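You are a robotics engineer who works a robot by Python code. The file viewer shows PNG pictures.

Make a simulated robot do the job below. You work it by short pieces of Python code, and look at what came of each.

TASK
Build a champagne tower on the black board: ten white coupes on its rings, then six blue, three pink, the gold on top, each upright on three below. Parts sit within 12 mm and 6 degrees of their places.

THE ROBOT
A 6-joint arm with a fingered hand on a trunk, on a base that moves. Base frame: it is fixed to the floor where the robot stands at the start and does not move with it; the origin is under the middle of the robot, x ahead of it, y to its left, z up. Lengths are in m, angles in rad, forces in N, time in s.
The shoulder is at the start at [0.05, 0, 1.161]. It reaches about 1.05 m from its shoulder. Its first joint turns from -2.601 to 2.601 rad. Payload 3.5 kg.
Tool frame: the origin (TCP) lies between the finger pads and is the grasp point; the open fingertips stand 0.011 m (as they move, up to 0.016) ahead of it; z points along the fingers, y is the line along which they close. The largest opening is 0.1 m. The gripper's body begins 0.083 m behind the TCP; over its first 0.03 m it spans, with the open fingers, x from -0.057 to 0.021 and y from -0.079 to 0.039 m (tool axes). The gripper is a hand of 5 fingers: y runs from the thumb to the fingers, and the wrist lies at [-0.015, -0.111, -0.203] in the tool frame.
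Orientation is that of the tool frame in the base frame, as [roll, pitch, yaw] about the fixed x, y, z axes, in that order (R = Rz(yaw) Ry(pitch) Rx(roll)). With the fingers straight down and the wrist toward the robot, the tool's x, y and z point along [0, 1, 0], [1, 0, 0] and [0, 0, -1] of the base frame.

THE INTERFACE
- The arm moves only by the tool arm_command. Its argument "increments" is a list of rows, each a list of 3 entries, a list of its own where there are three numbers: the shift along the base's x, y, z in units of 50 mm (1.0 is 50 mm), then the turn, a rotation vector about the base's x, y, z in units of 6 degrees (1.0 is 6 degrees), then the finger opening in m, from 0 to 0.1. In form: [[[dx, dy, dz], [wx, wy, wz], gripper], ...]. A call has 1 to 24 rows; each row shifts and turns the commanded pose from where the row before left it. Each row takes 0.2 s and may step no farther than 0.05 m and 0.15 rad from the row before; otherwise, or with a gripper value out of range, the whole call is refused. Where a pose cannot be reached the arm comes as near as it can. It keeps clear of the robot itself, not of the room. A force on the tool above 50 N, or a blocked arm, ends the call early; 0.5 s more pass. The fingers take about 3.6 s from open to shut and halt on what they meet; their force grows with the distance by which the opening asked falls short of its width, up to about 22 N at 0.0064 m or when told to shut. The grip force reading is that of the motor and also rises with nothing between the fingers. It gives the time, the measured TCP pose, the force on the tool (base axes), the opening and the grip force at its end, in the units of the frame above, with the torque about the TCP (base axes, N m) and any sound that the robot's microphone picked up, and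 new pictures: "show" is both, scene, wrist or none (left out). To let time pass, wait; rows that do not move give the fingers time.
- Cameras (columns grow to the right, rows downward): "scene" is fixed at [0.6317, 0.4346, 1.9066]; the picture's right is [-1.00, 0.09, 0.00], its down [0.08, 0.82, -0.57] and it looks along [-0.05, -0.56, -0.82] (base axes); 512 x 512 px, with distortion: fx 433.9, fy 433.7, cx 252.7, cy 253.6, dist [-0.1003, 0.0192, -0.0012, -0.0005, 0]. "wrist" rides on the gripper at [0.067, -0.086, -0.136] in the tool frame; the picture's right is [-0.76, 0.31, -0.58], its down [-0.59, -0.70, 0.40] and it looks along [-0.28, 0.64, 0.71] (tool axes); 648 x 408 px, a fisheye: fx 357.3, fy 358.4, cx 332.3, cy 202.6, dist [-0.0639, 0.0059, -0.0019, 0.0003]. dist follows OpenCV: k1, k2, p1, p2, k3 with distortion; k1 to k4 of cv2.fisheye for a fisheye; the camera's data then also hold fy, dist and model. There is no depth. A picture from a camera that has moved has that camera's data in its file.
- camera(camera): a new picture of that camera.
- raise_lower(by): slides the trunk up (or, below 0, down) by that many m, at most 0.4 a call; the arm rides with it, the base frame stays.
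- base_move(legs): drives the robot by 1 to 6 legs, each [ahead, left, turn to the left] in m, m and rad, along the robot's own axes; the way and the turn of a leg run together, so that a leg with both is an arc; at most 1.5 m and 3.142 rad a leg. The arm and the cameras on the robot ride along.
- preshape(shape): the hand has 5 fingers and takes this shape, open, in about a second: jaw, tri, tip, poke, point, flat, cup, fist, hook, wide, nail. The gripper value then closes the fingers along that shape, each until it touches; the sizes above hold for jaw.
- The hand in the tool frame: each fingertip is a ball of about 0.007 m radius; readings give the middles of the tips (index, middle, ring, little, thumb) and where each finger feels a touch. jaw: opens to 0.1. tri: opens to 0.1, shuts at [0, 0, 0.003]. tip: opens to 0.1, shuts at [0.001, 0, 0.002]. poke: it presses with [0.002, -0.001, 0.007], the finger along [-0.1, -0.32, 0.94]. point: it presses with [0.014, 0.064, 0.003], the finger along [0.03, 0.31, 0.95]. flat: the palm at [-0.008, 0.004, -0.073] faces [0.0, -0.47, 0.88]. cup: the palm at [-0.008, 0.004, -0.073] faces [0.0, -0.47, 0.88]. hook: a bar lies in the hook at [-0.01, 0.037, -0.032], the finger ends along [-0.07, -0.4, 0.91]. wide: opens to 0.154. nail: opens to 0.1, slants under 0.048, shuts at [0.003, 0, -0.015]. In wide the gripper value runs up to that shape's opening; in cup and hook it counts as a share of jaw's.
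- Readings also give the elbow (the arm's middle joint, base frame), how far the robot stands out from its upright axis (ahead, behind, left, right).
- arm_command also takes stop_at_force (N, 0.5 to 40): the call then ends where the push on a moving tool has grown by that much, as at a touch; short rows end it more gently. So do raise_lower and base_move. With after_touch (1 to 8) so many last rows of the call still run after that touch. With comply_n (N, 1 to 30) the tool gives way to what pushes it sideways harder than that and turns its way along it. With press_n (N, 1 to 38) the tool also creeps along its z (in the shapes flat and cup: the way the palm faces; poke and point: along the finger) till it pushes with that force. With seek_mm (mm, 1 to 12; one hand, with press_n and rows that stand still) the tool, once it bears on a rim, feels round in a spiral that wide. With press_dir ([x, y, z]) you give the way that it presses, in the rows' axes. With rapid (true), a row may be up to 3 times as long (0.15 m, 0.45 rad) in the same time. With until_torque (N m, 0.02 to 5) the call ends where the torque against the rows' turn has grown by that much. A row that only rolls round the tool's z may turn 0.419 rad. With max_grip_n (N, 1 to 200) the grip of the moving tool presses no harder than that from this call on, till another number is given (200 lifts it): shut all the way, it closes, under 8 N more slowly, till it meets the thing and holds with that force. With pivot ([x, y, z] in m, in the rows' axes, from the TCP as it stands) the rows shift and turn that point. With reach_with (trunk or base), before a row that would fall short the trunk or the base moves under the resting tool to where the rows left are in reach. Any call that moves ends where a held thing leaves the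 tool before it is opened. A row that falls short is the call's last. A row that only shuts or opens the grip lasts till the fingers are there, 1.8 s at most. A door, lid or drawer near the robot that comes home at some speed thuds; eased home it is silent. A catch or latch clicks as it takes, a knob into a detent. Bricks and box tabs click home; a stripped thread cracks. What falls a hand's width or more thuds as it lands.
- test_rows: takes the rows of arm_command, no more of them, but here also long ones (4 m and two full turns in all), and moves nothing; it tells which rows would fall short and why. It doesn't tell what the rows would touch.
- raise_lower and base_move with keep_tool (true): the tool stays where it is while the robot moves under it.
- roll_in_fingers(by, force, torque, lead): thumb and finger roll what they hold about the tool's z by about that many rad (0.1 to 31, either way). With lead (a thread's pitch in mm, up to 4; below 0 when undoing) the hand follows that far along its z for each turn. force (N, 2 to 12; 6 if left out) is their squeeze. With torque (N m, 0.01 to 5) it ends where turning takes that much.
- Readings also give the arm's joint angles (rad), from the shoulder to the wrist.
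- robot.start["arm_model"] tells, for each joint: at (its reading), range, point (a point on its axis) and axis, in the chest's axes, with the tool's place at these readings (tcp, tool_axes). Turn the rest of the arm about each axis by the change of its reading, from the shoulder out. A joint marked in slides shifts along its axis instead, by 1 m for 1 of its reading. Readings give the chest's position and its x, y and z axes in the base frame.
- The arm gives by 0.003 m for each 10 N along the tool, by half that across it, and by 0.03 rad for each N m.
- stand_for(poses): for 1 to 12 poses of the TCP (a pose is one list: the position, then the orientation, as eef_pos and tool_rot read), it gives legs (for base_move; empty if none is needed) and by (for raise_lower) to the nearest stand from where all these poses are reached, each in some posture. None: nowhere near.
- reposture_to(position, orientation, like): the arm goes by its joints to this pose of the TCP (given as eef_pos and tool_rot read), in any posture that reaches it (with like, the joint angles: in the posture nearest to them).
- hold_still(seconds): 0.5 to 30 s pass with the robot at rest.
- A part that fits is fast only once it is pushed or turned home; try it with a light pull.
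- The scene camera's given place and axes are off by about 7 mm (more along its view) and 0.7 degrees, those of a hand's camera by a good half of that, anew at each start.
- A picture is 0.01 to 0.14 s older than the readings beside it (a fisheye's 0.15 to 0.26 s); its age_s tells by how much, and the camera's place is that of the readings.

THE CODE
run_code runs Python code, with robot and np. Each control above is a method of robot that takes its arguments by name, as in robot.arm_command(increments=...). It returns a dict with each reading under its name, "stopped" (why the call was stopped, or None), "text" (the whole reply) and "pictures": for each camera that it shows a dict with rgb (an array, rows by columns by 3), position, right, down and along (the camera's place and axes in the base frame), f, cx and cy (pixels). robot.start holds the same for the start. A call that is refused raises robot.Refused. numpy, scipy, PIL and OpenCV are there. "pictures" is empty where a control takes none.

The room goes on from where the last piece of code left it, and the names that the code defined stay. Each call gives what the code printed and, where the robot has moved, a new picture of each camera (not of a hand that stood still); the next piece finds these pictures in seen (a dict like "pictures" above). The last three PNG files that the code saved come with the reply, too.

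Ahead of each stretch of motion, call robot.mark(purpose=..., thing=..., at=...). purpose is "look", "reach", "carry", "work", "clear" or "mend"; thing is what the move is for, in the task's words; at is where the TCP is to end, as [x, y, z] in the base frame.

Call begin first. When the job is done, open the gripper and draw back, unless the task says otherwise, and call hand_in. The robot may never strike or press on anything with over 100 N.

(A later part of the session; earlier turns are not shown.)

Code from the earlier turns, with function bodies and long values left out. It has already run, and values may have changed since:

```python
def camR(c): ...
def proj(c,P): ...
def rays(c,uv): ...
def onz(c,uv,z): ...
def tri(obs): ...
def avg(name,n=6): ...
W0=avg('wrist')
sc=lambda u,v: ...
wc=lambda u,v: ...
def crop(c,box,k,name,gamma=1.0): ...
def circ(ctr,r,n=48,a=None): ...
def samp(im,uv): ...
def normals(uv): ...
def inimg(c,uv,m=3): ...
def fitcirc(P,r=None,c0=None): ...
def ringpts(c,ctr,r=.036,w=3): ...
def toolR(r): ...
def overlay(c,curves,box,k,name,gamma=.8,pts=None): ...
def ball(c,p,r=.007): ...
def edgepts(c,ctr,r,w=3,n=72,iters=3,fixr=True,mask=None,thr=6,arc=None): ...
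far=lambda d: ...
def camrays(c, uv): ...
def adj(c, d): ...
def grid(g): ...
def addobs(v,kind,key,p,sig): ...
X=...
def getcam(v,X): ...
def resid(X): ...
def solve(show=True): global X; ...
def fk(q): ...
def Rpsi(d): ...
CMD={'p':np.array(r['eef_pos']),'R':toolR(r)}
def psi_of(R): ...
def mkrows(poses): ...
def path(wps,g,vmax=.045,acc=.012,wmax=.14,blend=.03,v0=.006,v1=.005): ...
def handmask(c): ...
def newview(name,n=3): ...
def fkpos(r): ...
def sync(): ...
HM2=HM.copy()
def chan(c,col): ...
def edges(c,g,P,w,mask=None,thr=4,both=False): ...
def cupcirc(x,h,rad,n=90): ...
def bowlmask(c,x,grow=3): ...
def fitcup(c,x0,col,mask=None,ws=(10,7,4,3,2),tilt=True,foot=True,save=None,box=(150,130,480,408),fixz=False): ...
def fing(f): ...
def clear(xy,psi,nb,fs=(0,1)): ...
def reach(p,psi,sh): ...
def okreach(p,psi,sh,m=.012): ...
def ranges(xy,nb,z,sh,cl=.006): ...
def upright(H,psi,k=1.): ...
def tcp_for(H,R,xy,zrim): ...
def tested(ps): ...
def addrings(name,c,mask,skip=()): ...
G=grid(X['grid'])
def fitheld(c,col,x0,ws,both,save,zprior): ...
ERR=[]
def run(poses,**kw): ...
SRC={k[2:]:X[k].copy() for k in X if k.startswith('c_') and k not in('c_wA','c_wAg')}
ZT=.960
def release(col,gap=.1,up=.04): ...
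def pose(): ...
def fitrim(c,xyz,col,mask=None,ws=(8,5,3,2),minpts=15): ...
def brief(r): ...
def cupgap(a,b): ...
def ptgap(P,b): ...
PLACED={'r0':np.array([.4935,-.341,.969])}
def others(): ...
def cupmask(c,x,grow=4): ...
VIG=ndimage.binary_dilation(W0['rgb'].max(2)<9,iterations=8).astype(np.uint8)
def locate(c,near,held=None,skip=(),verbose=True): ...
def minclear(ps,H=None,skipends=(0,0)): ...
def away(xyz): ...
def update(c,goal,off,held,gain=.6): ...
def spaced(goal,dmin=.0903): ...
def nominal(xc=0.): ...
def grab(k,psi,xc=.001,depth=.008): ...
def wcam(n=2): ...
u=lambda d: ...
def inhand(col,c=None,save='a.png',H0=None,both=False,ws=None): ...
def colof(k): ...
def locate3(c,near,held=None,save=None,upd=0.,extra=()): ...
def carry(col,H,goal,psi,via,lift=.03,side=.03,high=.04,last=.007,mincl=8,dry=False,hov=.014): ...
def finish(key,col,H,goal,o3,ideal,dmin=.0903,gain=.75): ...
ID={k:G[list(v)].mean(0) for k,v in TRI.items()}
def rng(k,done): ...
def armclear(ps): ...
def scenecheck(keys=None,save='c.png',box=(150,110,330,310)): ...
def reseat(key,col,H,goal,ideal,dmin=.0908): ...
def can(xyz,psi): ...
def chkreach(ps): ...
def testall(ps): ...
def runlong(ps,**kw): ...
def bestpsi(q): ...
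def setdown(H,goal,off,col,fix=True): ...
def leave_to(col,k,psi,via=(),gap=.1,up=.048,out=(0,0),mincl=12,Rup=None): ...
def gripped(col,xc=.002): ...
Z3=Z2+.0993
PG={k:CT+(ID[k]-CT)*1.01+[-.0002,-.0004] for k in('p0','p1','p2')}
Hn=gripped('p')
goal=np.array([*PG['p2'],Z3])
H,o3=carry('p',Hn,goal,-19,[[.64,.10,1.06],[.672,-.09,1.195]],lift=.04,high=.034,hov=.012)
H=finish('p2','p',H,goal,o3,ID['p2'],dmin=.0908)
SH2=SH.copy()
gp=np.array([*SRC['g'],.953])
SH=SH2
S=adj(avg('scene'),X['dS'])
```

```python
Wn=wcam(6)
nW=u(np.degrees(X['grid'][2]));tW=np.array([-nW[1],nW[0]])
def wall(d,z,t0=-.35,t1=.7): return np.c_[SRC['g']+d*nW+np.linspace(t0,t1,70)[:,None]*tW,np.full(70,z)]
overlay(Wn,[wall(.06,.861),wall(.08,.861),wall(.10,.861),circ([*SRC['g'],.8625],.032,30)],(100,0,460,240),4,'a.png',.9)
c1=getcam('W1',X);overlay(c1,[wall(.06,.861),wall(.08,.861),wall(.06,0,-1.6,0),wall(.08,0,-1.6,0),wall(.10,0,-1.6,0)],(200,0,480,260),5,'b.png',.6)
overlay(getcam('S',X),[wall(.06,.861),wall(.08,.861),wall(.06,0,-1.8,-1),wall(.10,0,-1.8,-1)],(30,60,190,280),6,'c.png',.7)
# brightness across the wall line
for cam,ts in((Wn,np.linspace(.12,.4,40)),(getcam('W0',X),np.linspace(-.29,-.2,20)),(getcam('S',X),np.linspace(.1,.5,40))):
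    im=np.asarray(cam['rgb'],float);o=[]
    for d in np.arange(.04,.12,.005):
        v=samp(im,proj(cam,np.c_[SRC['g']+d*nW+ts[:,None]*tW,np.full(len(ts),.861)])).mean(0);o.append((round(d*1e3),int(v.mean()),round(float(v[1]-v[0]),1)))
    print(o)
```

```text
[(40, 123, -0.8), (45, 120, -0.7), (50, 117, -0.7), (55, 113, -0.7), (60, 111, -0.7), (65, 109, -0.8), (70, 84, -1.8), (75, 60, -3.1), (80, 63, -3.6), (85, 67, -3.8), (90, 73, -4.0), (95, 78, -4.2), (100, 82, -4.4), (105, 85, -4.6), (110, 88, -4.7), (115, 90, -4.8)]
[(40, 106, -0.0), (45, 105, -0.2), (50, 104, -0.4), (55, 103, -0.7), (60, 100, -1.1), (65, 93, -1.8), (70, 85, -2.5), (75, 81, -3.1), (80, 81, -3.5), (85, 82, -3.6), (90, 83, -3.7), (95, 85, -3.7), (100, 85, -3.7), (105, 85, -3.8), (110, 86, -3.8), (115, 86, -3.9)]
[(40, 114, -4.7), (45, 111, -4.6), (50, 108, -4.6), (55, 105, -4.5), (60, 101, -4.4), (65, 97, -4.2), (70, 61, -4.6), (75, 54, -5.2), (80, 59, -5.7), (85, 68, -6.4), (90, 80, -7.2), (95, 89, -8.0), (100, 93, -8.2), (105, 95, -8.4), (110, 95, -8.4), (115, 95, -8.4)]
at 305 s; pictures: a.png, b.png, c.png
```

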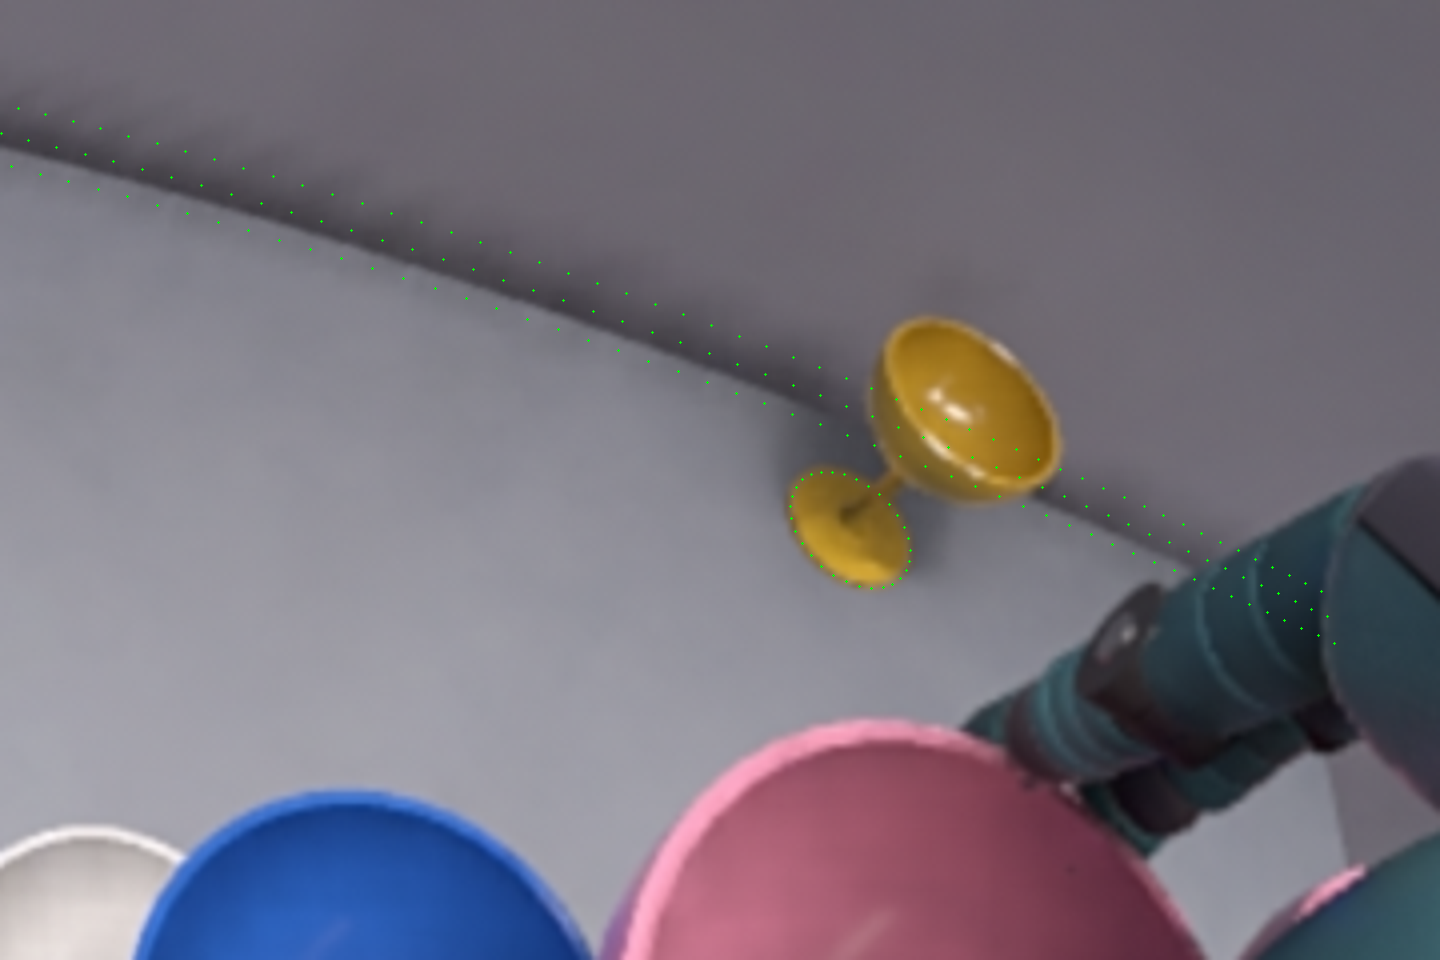

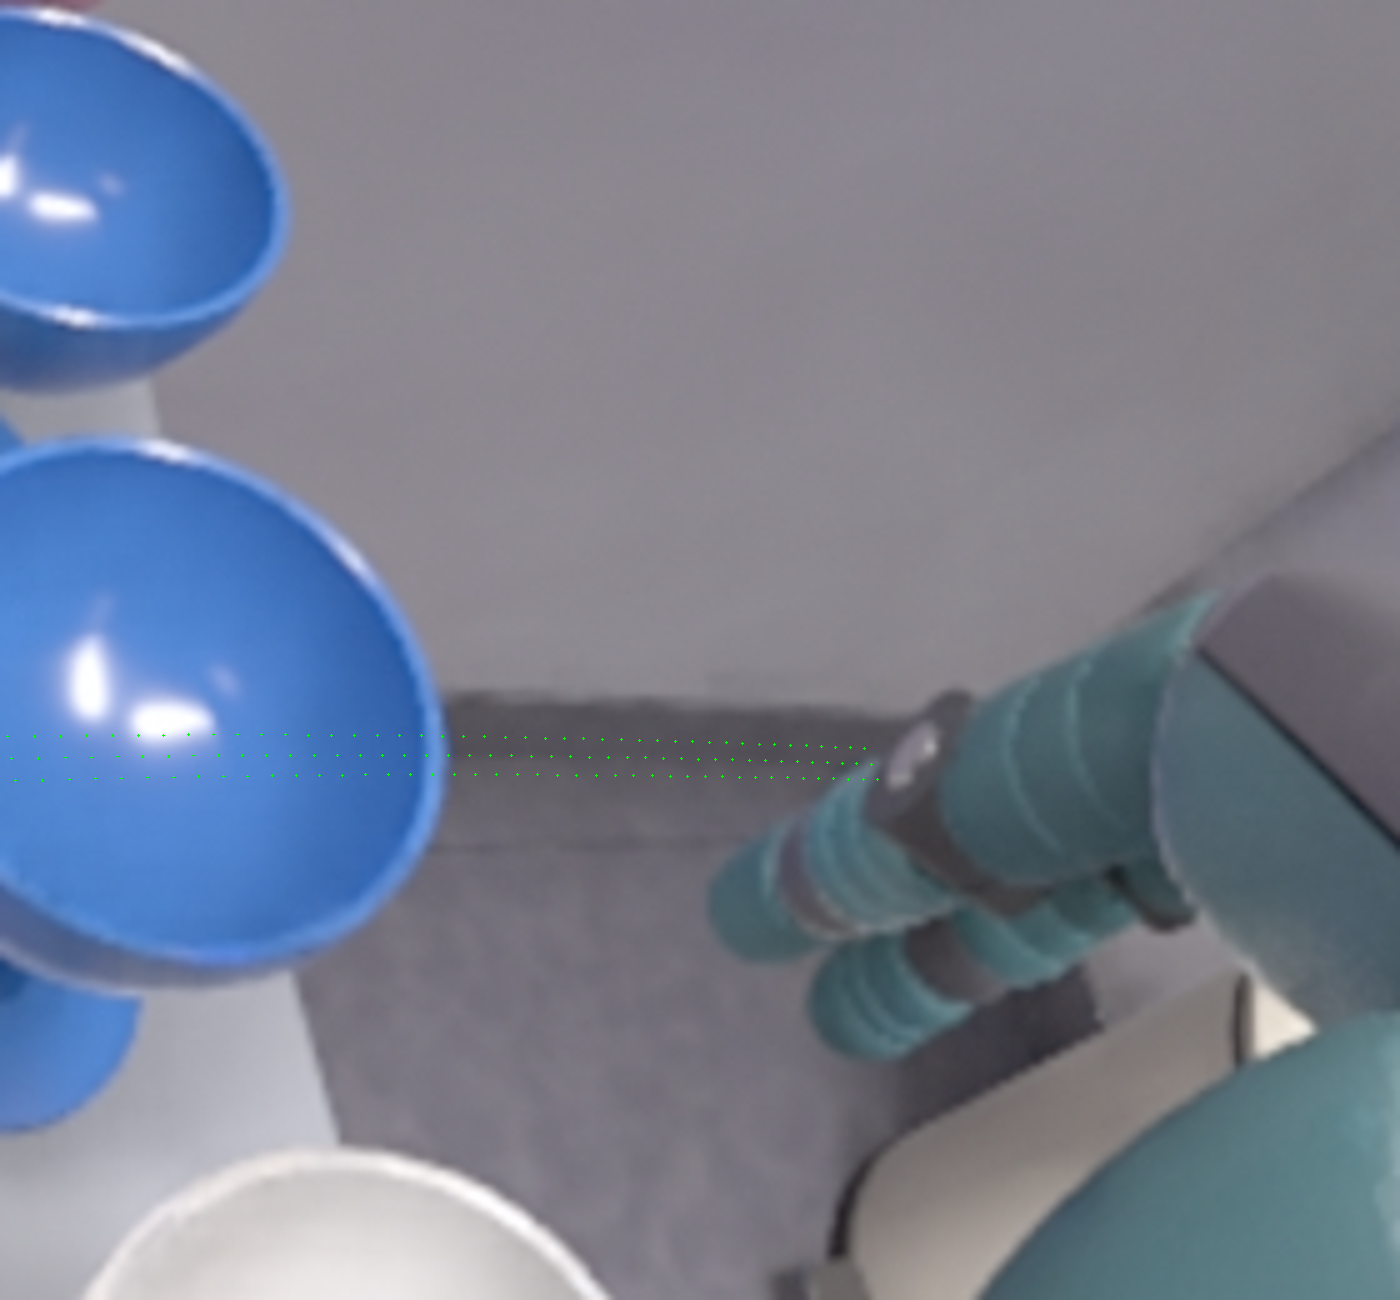

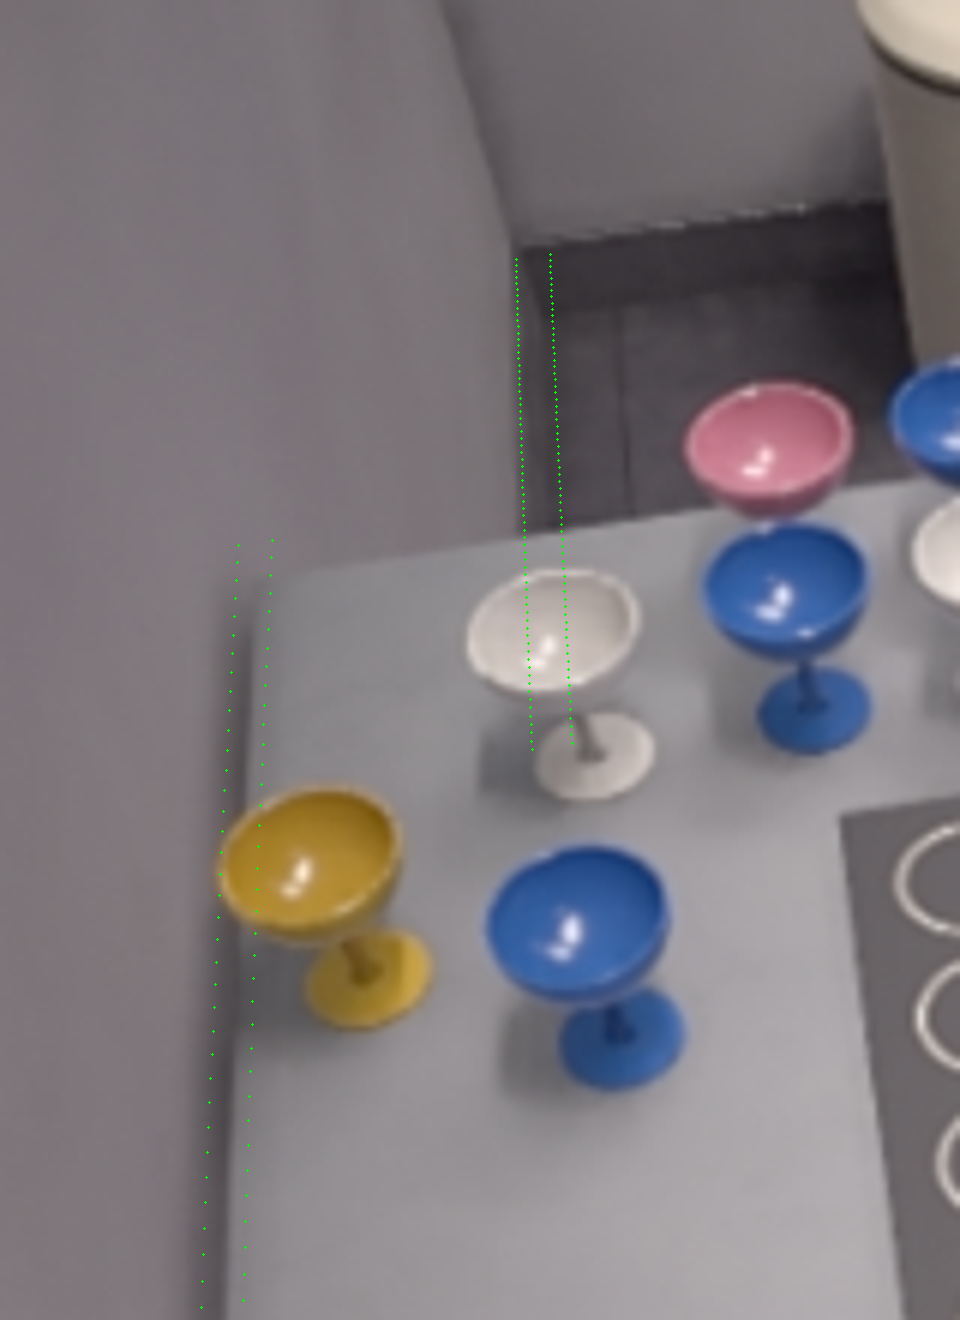

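```python
p,R=CMD['p'].copy(),CMD['R'];o=R[:,1]*H['rim'][1]*.8
ps=path([(p+o+[0,0,.012],R),(p+o+[0,0,.055],R),([.80,-.29,1.23],Rpsi(25))],.1,v0=.002,v1=.003,acc=.009,blend=.02);print(minclear(ps));testall(ps)
robot.mark(purpose='clear',thing='pink coupe',at=(p+[0,0,.055]).tolist())
r=run([(p,R,.1)]);assert not r.get('touch')
robot.mark(purpose='reach',thing='gold coupe',at=[*SRC['g'],.953])
r0=runlong(ps);e0=np.array(r0['eef_pos'])-CMD['p']
d=np.array([.135,-.61])-np.array(r0['chest position'][:2]);print(d)
r=robot.base_move(legs=[[float(d[0]),float(d[1]),0]]);LAST=r;print(r['text'])
CMD['p']=np.array(r['eef_pos'])-e0;CMD['R']=toolR(r)@toolR(r0).T@CMD['R'];SH=np.array(r['chest position'])+[.0516,0,0];ERR.clear()
scenecheck(['p1','p0','p2','b0','b5'])
```

```text
[5, 5, 12, 28, 37, 40, 43, 46, 48, 55, 61, 66]
t 306.5 pos [0.668, -0.2783, 1.1593] err [-0.   0.9  0.9] psi -19 F [0.09, 0.2, 0.81] gap 0.0995 grip 0.1  
arm clear 0.037 rows 12
t 309.4 pos [0.8015, -0.2907, 1.2309] err [ 1.5 -0.7  0.9] psi 25 F [-0.8, -0.2, 0.4] gap 0.0996 grip 0.0  
[ 0.114  -0.1833]
time_s: 311.4
eef_pos: [0.9134, -0.4682, 1.2313]
tool_rot: [-3.139, -0.001, 2.01]
ft_force: [-0.8, 1.2, -0.3]
ft_torque: [-0.01, -0.02, 0.01]
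finger_gap: 0.0996
grip_force: 0.1
shape: tri
fingertips: [[0.0091, 0.0553, -0.0017], [-0.0088, 0.0569, 0.0037], [-0.0239, -0.0163, -0.0407], [-0.0347, -0.0161, -0.0494], [0.0001, -0.0583, 0.0035]]
joint angles: [-0.117, 1.976, 0.0, 0.216, 0.192, -1.361, -0.297]
elbow: [0.7296, -0.5417, 1.3961]
trunk travel left (down, up): [-0.656, 0.054]
robot x, y, heading: [0.1362, -0.6102, 0.003]
stands out: [0.851, 0.35, 0.31, 0.31]
chest position: [0.1353, -0.6069, 1.1611]
chest axes: [[1.0, 0.0061, 0.0004], [-0.0061, 1.0, -0.0006], [-0.0004, 0.0006, 1.0]]
scene, off place mm: [('b0', [-3.9, 0.7], 58), ('b5', [-1.6, 2.1], 57), ('p1', [-0.6, -5.6], 80), ('p0', [-3.1, -1.7], 89), ('p2', [-1.0, -2.6], 78)]
at 311 s; pictures: scene, wrist, c.png
```

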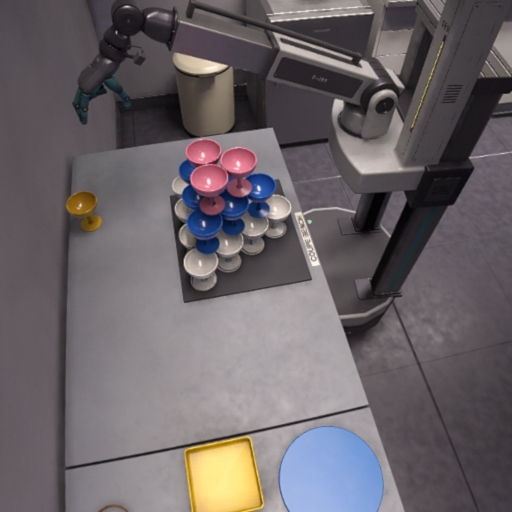

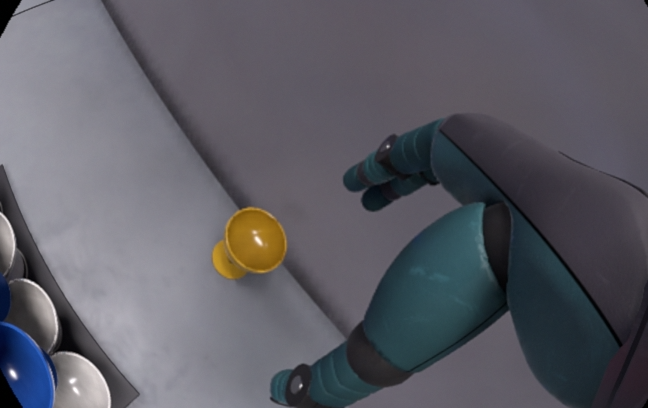

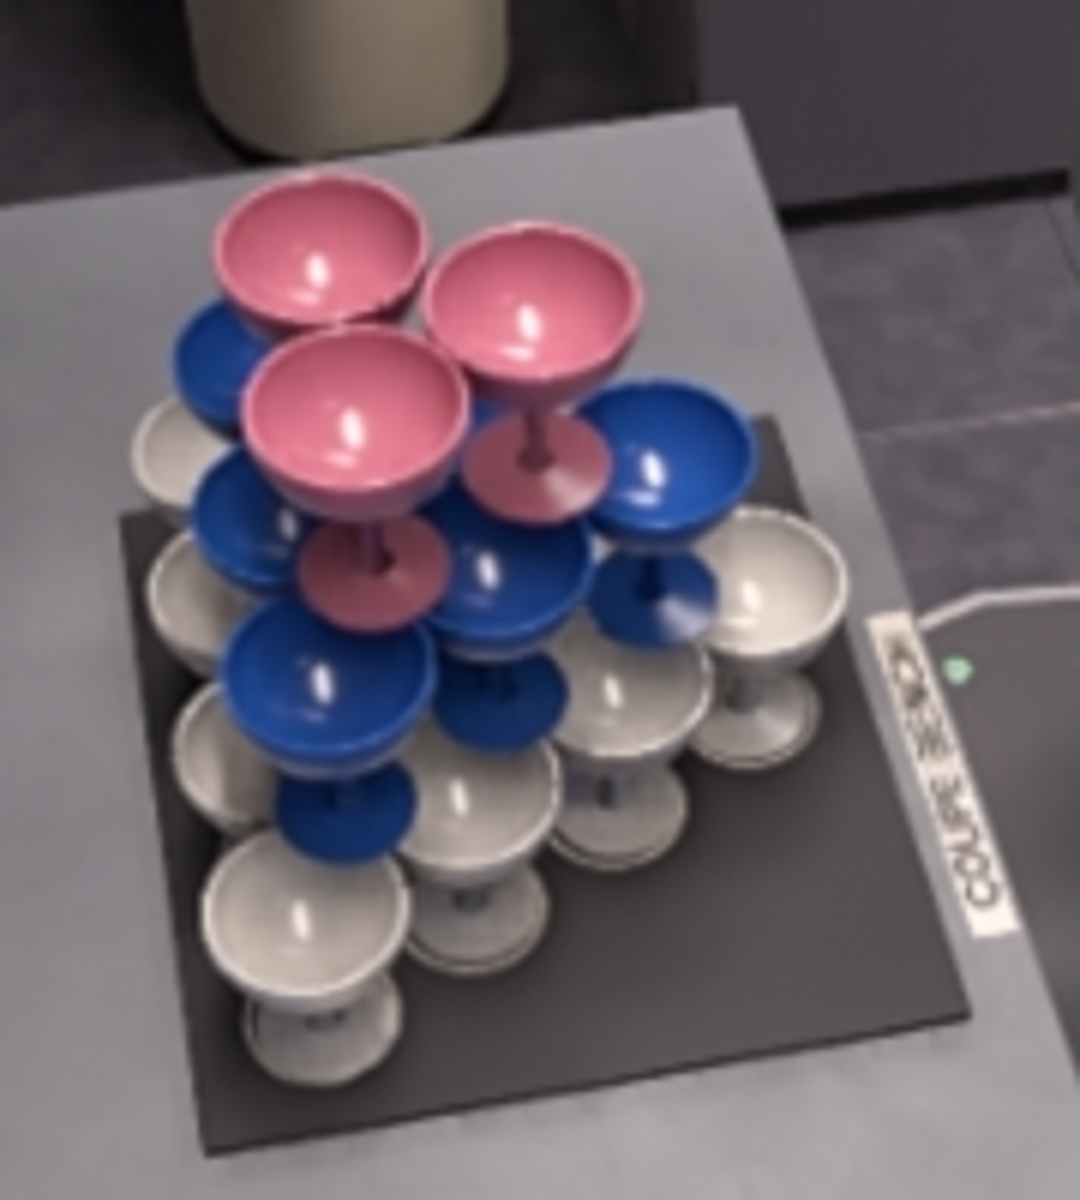

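```python
c=wcam();x,q=fitrim(c,[*SRC['g'],ZT],'g');print(x,(x[:2]-SRC['g'])*1e3,q)
h=np.r_[SRC['g']-nW*.005,ZT+.032];R2=Rpsi(38)
ps=path([(h+[-.03,-.025,.06],R2),(h,R2)],.1,v0=.004,v1=.001,acc=.008,blend=.025)
def axisgap(ps):
    return min(ptgap(SH+np.linspace(0,1,60)[:,None]*(p+R@[-.0148,-.111,-.203]-SH),b).min() for p,R,g in ps for b in PLACED.values())
print(minclear(ps),axisgap(ps+[(gp,R2,0)]),reach(gp,38,SH));tested(ps+[(gp,R2,.1)])
assert np.linalg.norm(x[:2]-SRC['g'])<.006 and axisgap(ps)>.105
robot.mark(purpose='reach',thing='gold coupe',at=gp.tolist())
r=runlong(ps)
c=wcam();x,q=fitrim(c,[*SRC['g'],ZT],'g',ws=(10,7,5,3,2));print(x,(x[:2]-SRC['g'])*1e3,q)
overlay(c,[circ(x,.0439,90),wall(.069,.861),wall(.069,.96)],(100,60,480,408),3,'a.png')
```

```text
[ 1.0495 -0.4193  0.96  ] [-1.6393 -2.6157] (90, 0.45, -0.45)
[99, 99, 99, 99, 99, 99, 98, 71, 49, 34, 26, 23] 0.1201315127016439 (np.float64(0.7936197495915451), np.float64(58.35589918884985))
arm clear 0.063 rows 12
t 314.1 pos [1.0477, -0.4141, 0.9908] err [ 1.5  3.2 -1.2] psi 38 F [0.2, -0.6, 0.1] gap 0.0996 grip 0.1  
[ 1.0489 -0.4212  0.96  ] [-2.2729 -4.5124] (56, 0.35, -0.27)
at 314 s; pictures: scene, wrist, a.png
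```

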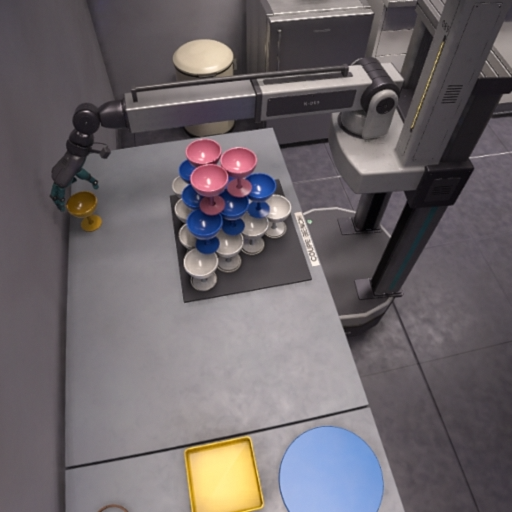

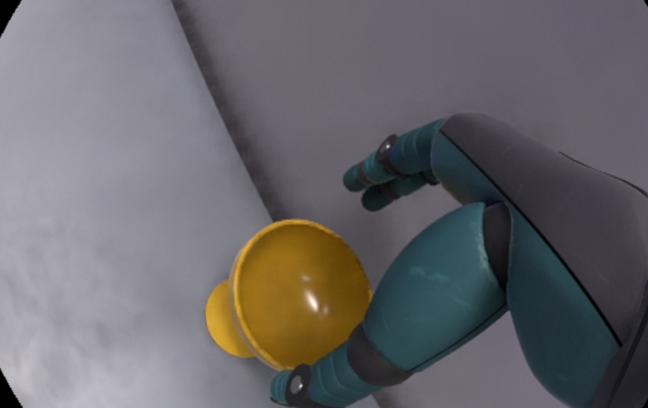

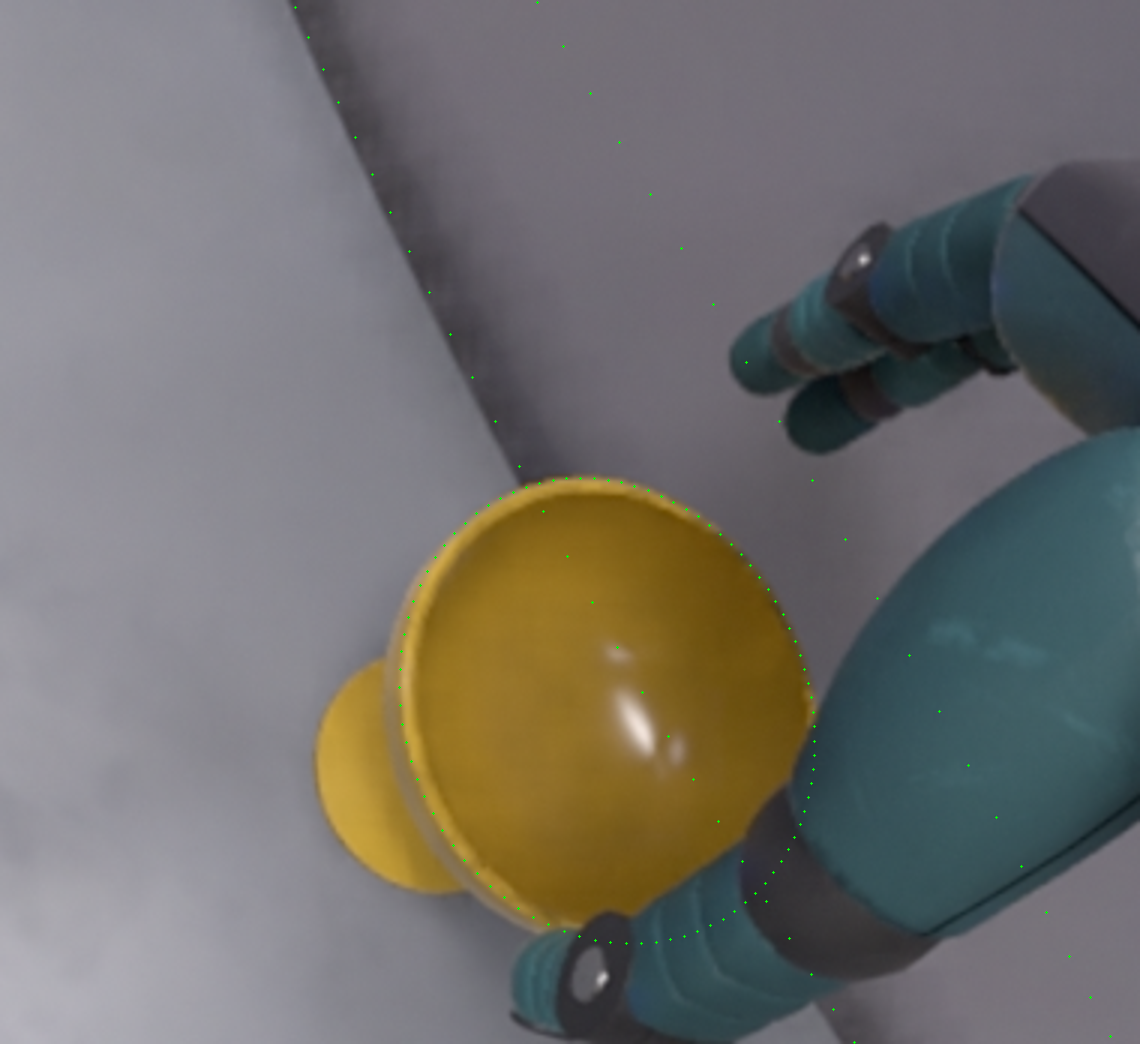

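```python
Z4=Z3+.0995
grab('g',38,xc=0.,depth=.007);Hn=gripped('g')
top=.5*(np.mean([PLACED[k][:2] for k in('p0','p1','p2')],0)+G[4]);print((top-G[4])*1e3)
goal=np.array([*top,Z4]);via=[[1.0,-.435,1.07],[.92,-.43,1.21],[.80,-.38,1.297]]
ps=carry('g',Hn,goal,32,via,lift=.02,high=.036,hov=.012,dry=True);print(axisgap(ps));assert axisgap(ps)>.11
H,o3=carry('g',Hn,goal,32,via,lift=.02,high=.036,hov=.012)
```

```text
g seen at [ 1.0489 -0.4212  0.96  ] diff mm [-2.3 -4.5] (56, 0.34, -0.3)
t 316.9 pos [1.0508, -0.4213, 0.9531] err [ 2.6  1.2 -0.1] psi 38 F [0.05, 0.03, 0.22] gap 0.0846 grip 6.1  touch [[7.6, 41.3, -6.7], [-7.1, 42.6, 1.8], None, None, [1.1, -44.3, 2.9]]
  gripped rim(tool) [ 1.3 -0.8 -7.5] tilt 0.2 (43, 48, 0.1)
[-0.4669 -0.6849]
clear [99, 99, 99, 99, 99, 99, 99, 99, 99, 99, 99, 83, 59, 39, 38, 37, 36, 28, 17, 12]
0.12570141847256358
clear [99, 99, 99, 99, 99, 99, 99, 99, 99, 99, 99, 83, 59, 39, 38, 37, 36, 28, 17, 12]
arm clear 0.065 rows 21
t 321.8 pos [0.6495, -0.3263, 1.2722] err [ 0.9 -0.8  1.7] psi 32 F [0.4, -0.4, -0.4] gap 0.084 grip 6.0  touch [[7.2, 41.9, -7.1], [-7.2, 42.0, 2.0], None, None, [1.5, -44.3, 2.5]]
  held: rim(tool) mm [ 1.1 -1.3 -7.5] foot(tool) [ 0.2  0.2 90. ] tilt 0.7 rim [ 0.6473 -0.3255  1.2786] foot [ 0.6484 -0.3252  1.1811] (44, 47, 0.2)
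  off3 mm [-2.  -0.1  2.3] [('p0', [0.0, 0.3], 52), ('p2', [-0.0, -0.3], 44)]
at 322 s; pictures: scene, wrist, b.png, a.png
```

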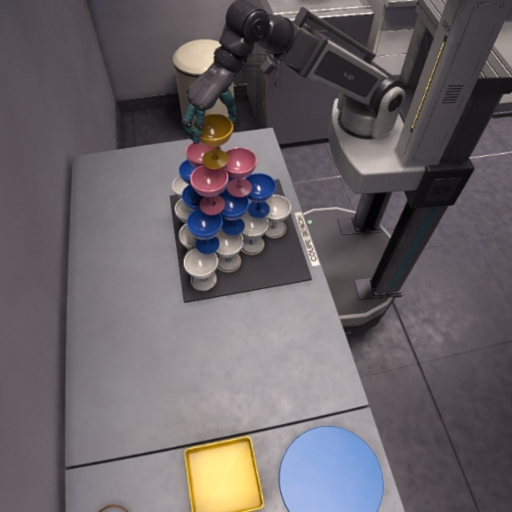

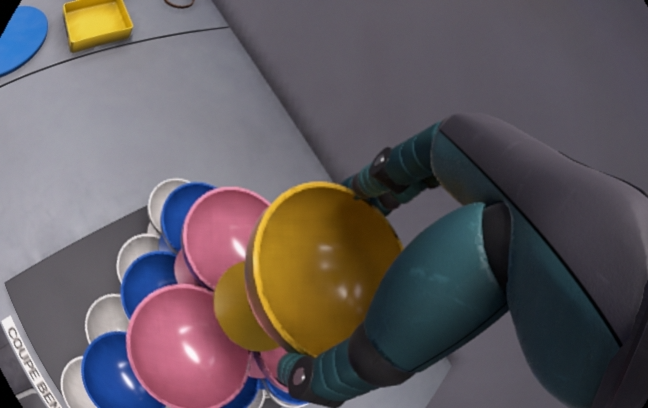

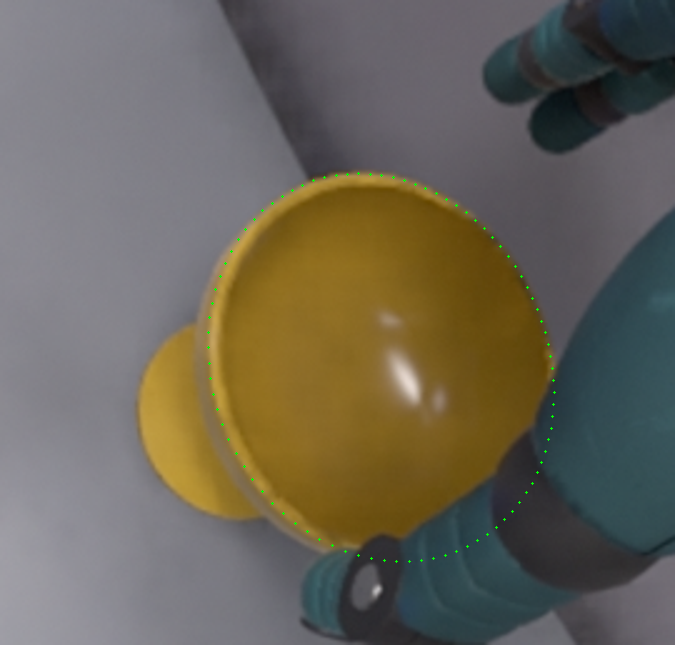

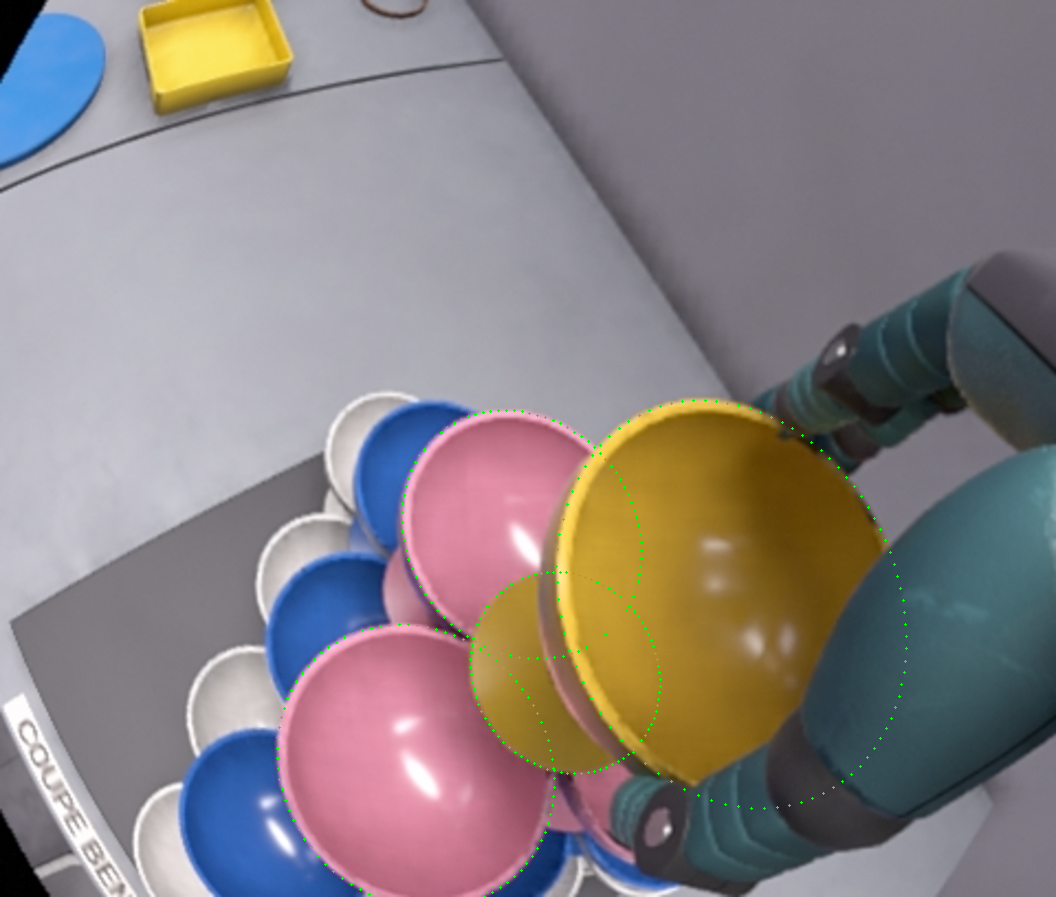

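```python
H=finish('g0','g',H,goal+[0,0,.0005],o3,ID['g0']);PLACED['g0'][2]=Z4
```

```text
goal shift mm [0. 0. 0.]
t 323.7 pos [0.6467, -0.3247, 1.26] err [0.4 0.4 0.6] psi 32 F [0.51, -0.14, 2.66] gap 0.0825 grip 5.4  touch [[8.0, 41.0, -6.9], [-6.4, 41.6, 2.7], None, None, [0.3, -44.6, 1.8]]
  extra steps 0
  held: rim(tool) mm [ 0.8 -1.2 -8.2] foot(tool) [-0.1 -0.7 89.3] tilt 0.2 rim [ 0.6451 -0.3249  1.2679] foot [ 0.6453 -0.3251  1.1704] (45, 47, 0.17)
  off3 mm [-2.3  0.9  2.9] [('p0', [0.4, 0.4], 49), ('p2', [-0.4, -0.4], 40)]
g0 down True off place mm [-0.3 -1.7] rim z 1.2650 neighbours [('p1', 52.9), ('p0', 52.4), ('p2', 51.9)]
at 324 s; pictures: scene, wrist, a.png
```

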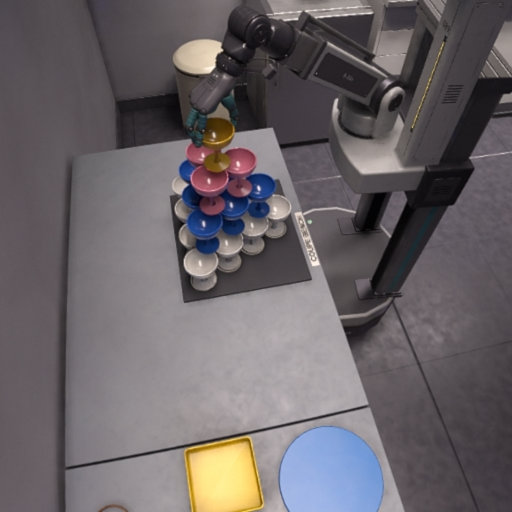

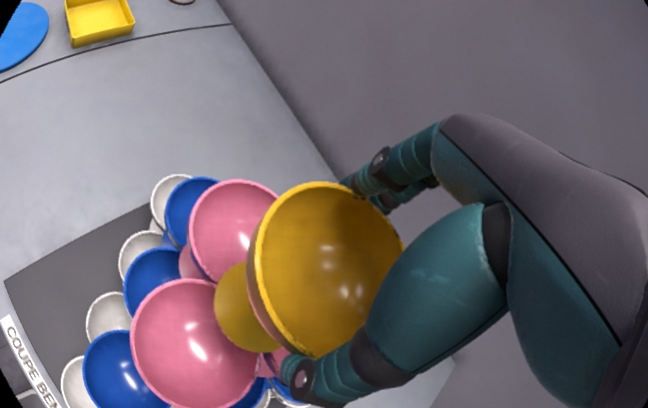

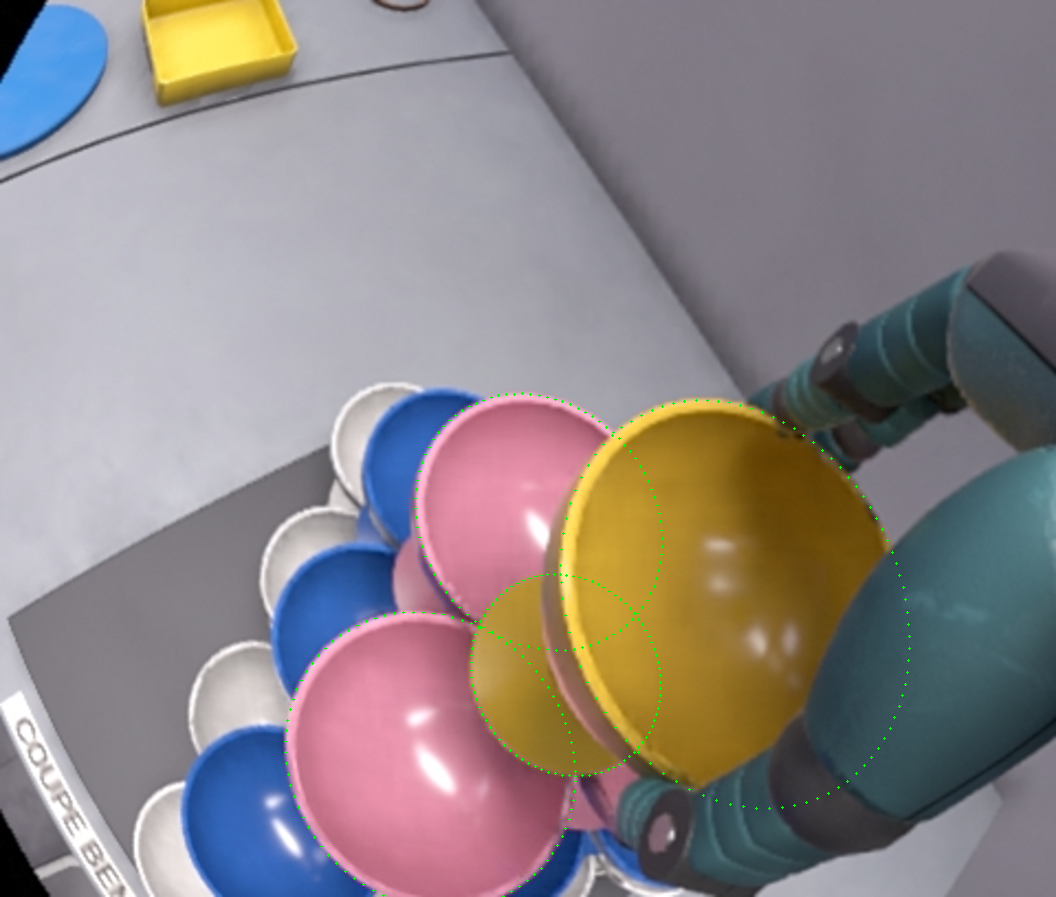

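```python
p,R=CMD['p'].copy(),CMD['R'];o=R[:,1]*H['rim'][1]*.8;end=[.68,-.60,1.325]
ps=path([(p+o+[0,0,.012],R),(p+o+[0,0,.06],R),(end,Rpsi(25))],.1,v0=.002,v1=.002,acc=.008,blend=.02);print(minclear(ps));chkreach(ps);testall(ps)
robot.mark(purpose='clear',thing='gold coupe',at=end)
r=run([(p,R,.1)]);assert not r.get('touch')
r=runlong(ps)
scenecheck(['g0','p1','p0','p2','b0','b5','r0','r9','r5','r2'],box=(150,105,330,310))
c=wcam(4);cv=[];out=[]
for k,v in PLACED.items():
    m=HM2|VIG
    for v2 in PLACED.values():
        if v2[2]>v[2]+.03: m=m|cupmask(c,v2,2)
    x,q=fitrim(c,v,colof(k),m,ws=(5,3,2),minpts=30)
    if x is not None: out.append((k,np.round((x[:2]-(G[int(k[1])] if k[0]=='r' else ID[k]))*1e3,1).tolist(),q[:2]));cv.append(circ(x,.044,40))
print(out)
for k in('g0','p0','p1','b0','b3'):
    x,q=fitcup(c,np.r_[PLACED[k],0,0],colof(k),ws=(5,3,2,2));print(k,'tilt %.1f'%np.degrees(np.hypot(*x[3:])),x[:3],q)
crop(c,(0,0,400,330),3.6,'a.png')
```

```text
[4, 4, 14, 31, 43, 48, 62, 91, 99, 99, 99, 99, 99]
t 325.4 pos [0.6451, -0.3256, 1.2594] err [-1.2 -0.5 -0. ] psi 32 F [0.22, -0.19, 0.88] gap 0.0996 grip 0.1  
arm clear 0.039 rows 13
t 328.8 pos [0.681, -0.6002, 1.3257] err [ 1.  -0.2  0.7] psi 25 F [0.6, -0.1, -0.1] gap 0.0996 grip 0.1  
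scene, off place mm: [('r0', [-0.8, 0.5], 54), ('r2', [-2.8, -0.3], 37), ('r5', [-1.5, 0.2], 37), ('r9', [-1.8, 5.4], 65), ('b0', [-3.8, 0.7], 58), ('b5', [-1.5, 2.1], 57), ('p1', [-0.1, -4.6], 35), ('p0', [-3.1, -1.6], 65), ('p2', [-1.0, -1.5], 48), ('g0', [-2.3, -5.1], 80)]
[('r1', [0.2, 0.1], (38, 0.09)), ('r3', [-1.8, -1.7], (43, 0.2)), ('r6', [1.2, 1.9], (53, 0.32)), ('b1', [-1.5, 1.8], (45, 0.24)), ('b3', [-0.4, -0.2], (64, 0.36)), ('p1', [0.1, -0.3], (63, 0.58)), ('p0', [-0.7, 4.0], (39, 0.37)), ('g0', [-2.4, 2.2], (47, 0.27))]
g0 tilt 0.4 [ 0.6442 -0.3271  1.2708] (46, 85, 0.2)
p0 tilt 0.5 [ 0.5932 -0.331   1.1719] (36, 57, 0.11)
p1 tilt 0.6 [ 0.6757 -0.3703  1.1728] (66, 54, 0.11)
b0 tilt 0.3 [ 0.5414 -0.328   1.0568] (28, 43, 0.08)
b3 tilt 1.0 [ 0.7065 -0.4101  1.0732] (71, 39, 0.17)
at 329 s; pictures: scene, wrist, c.png, a.png
```

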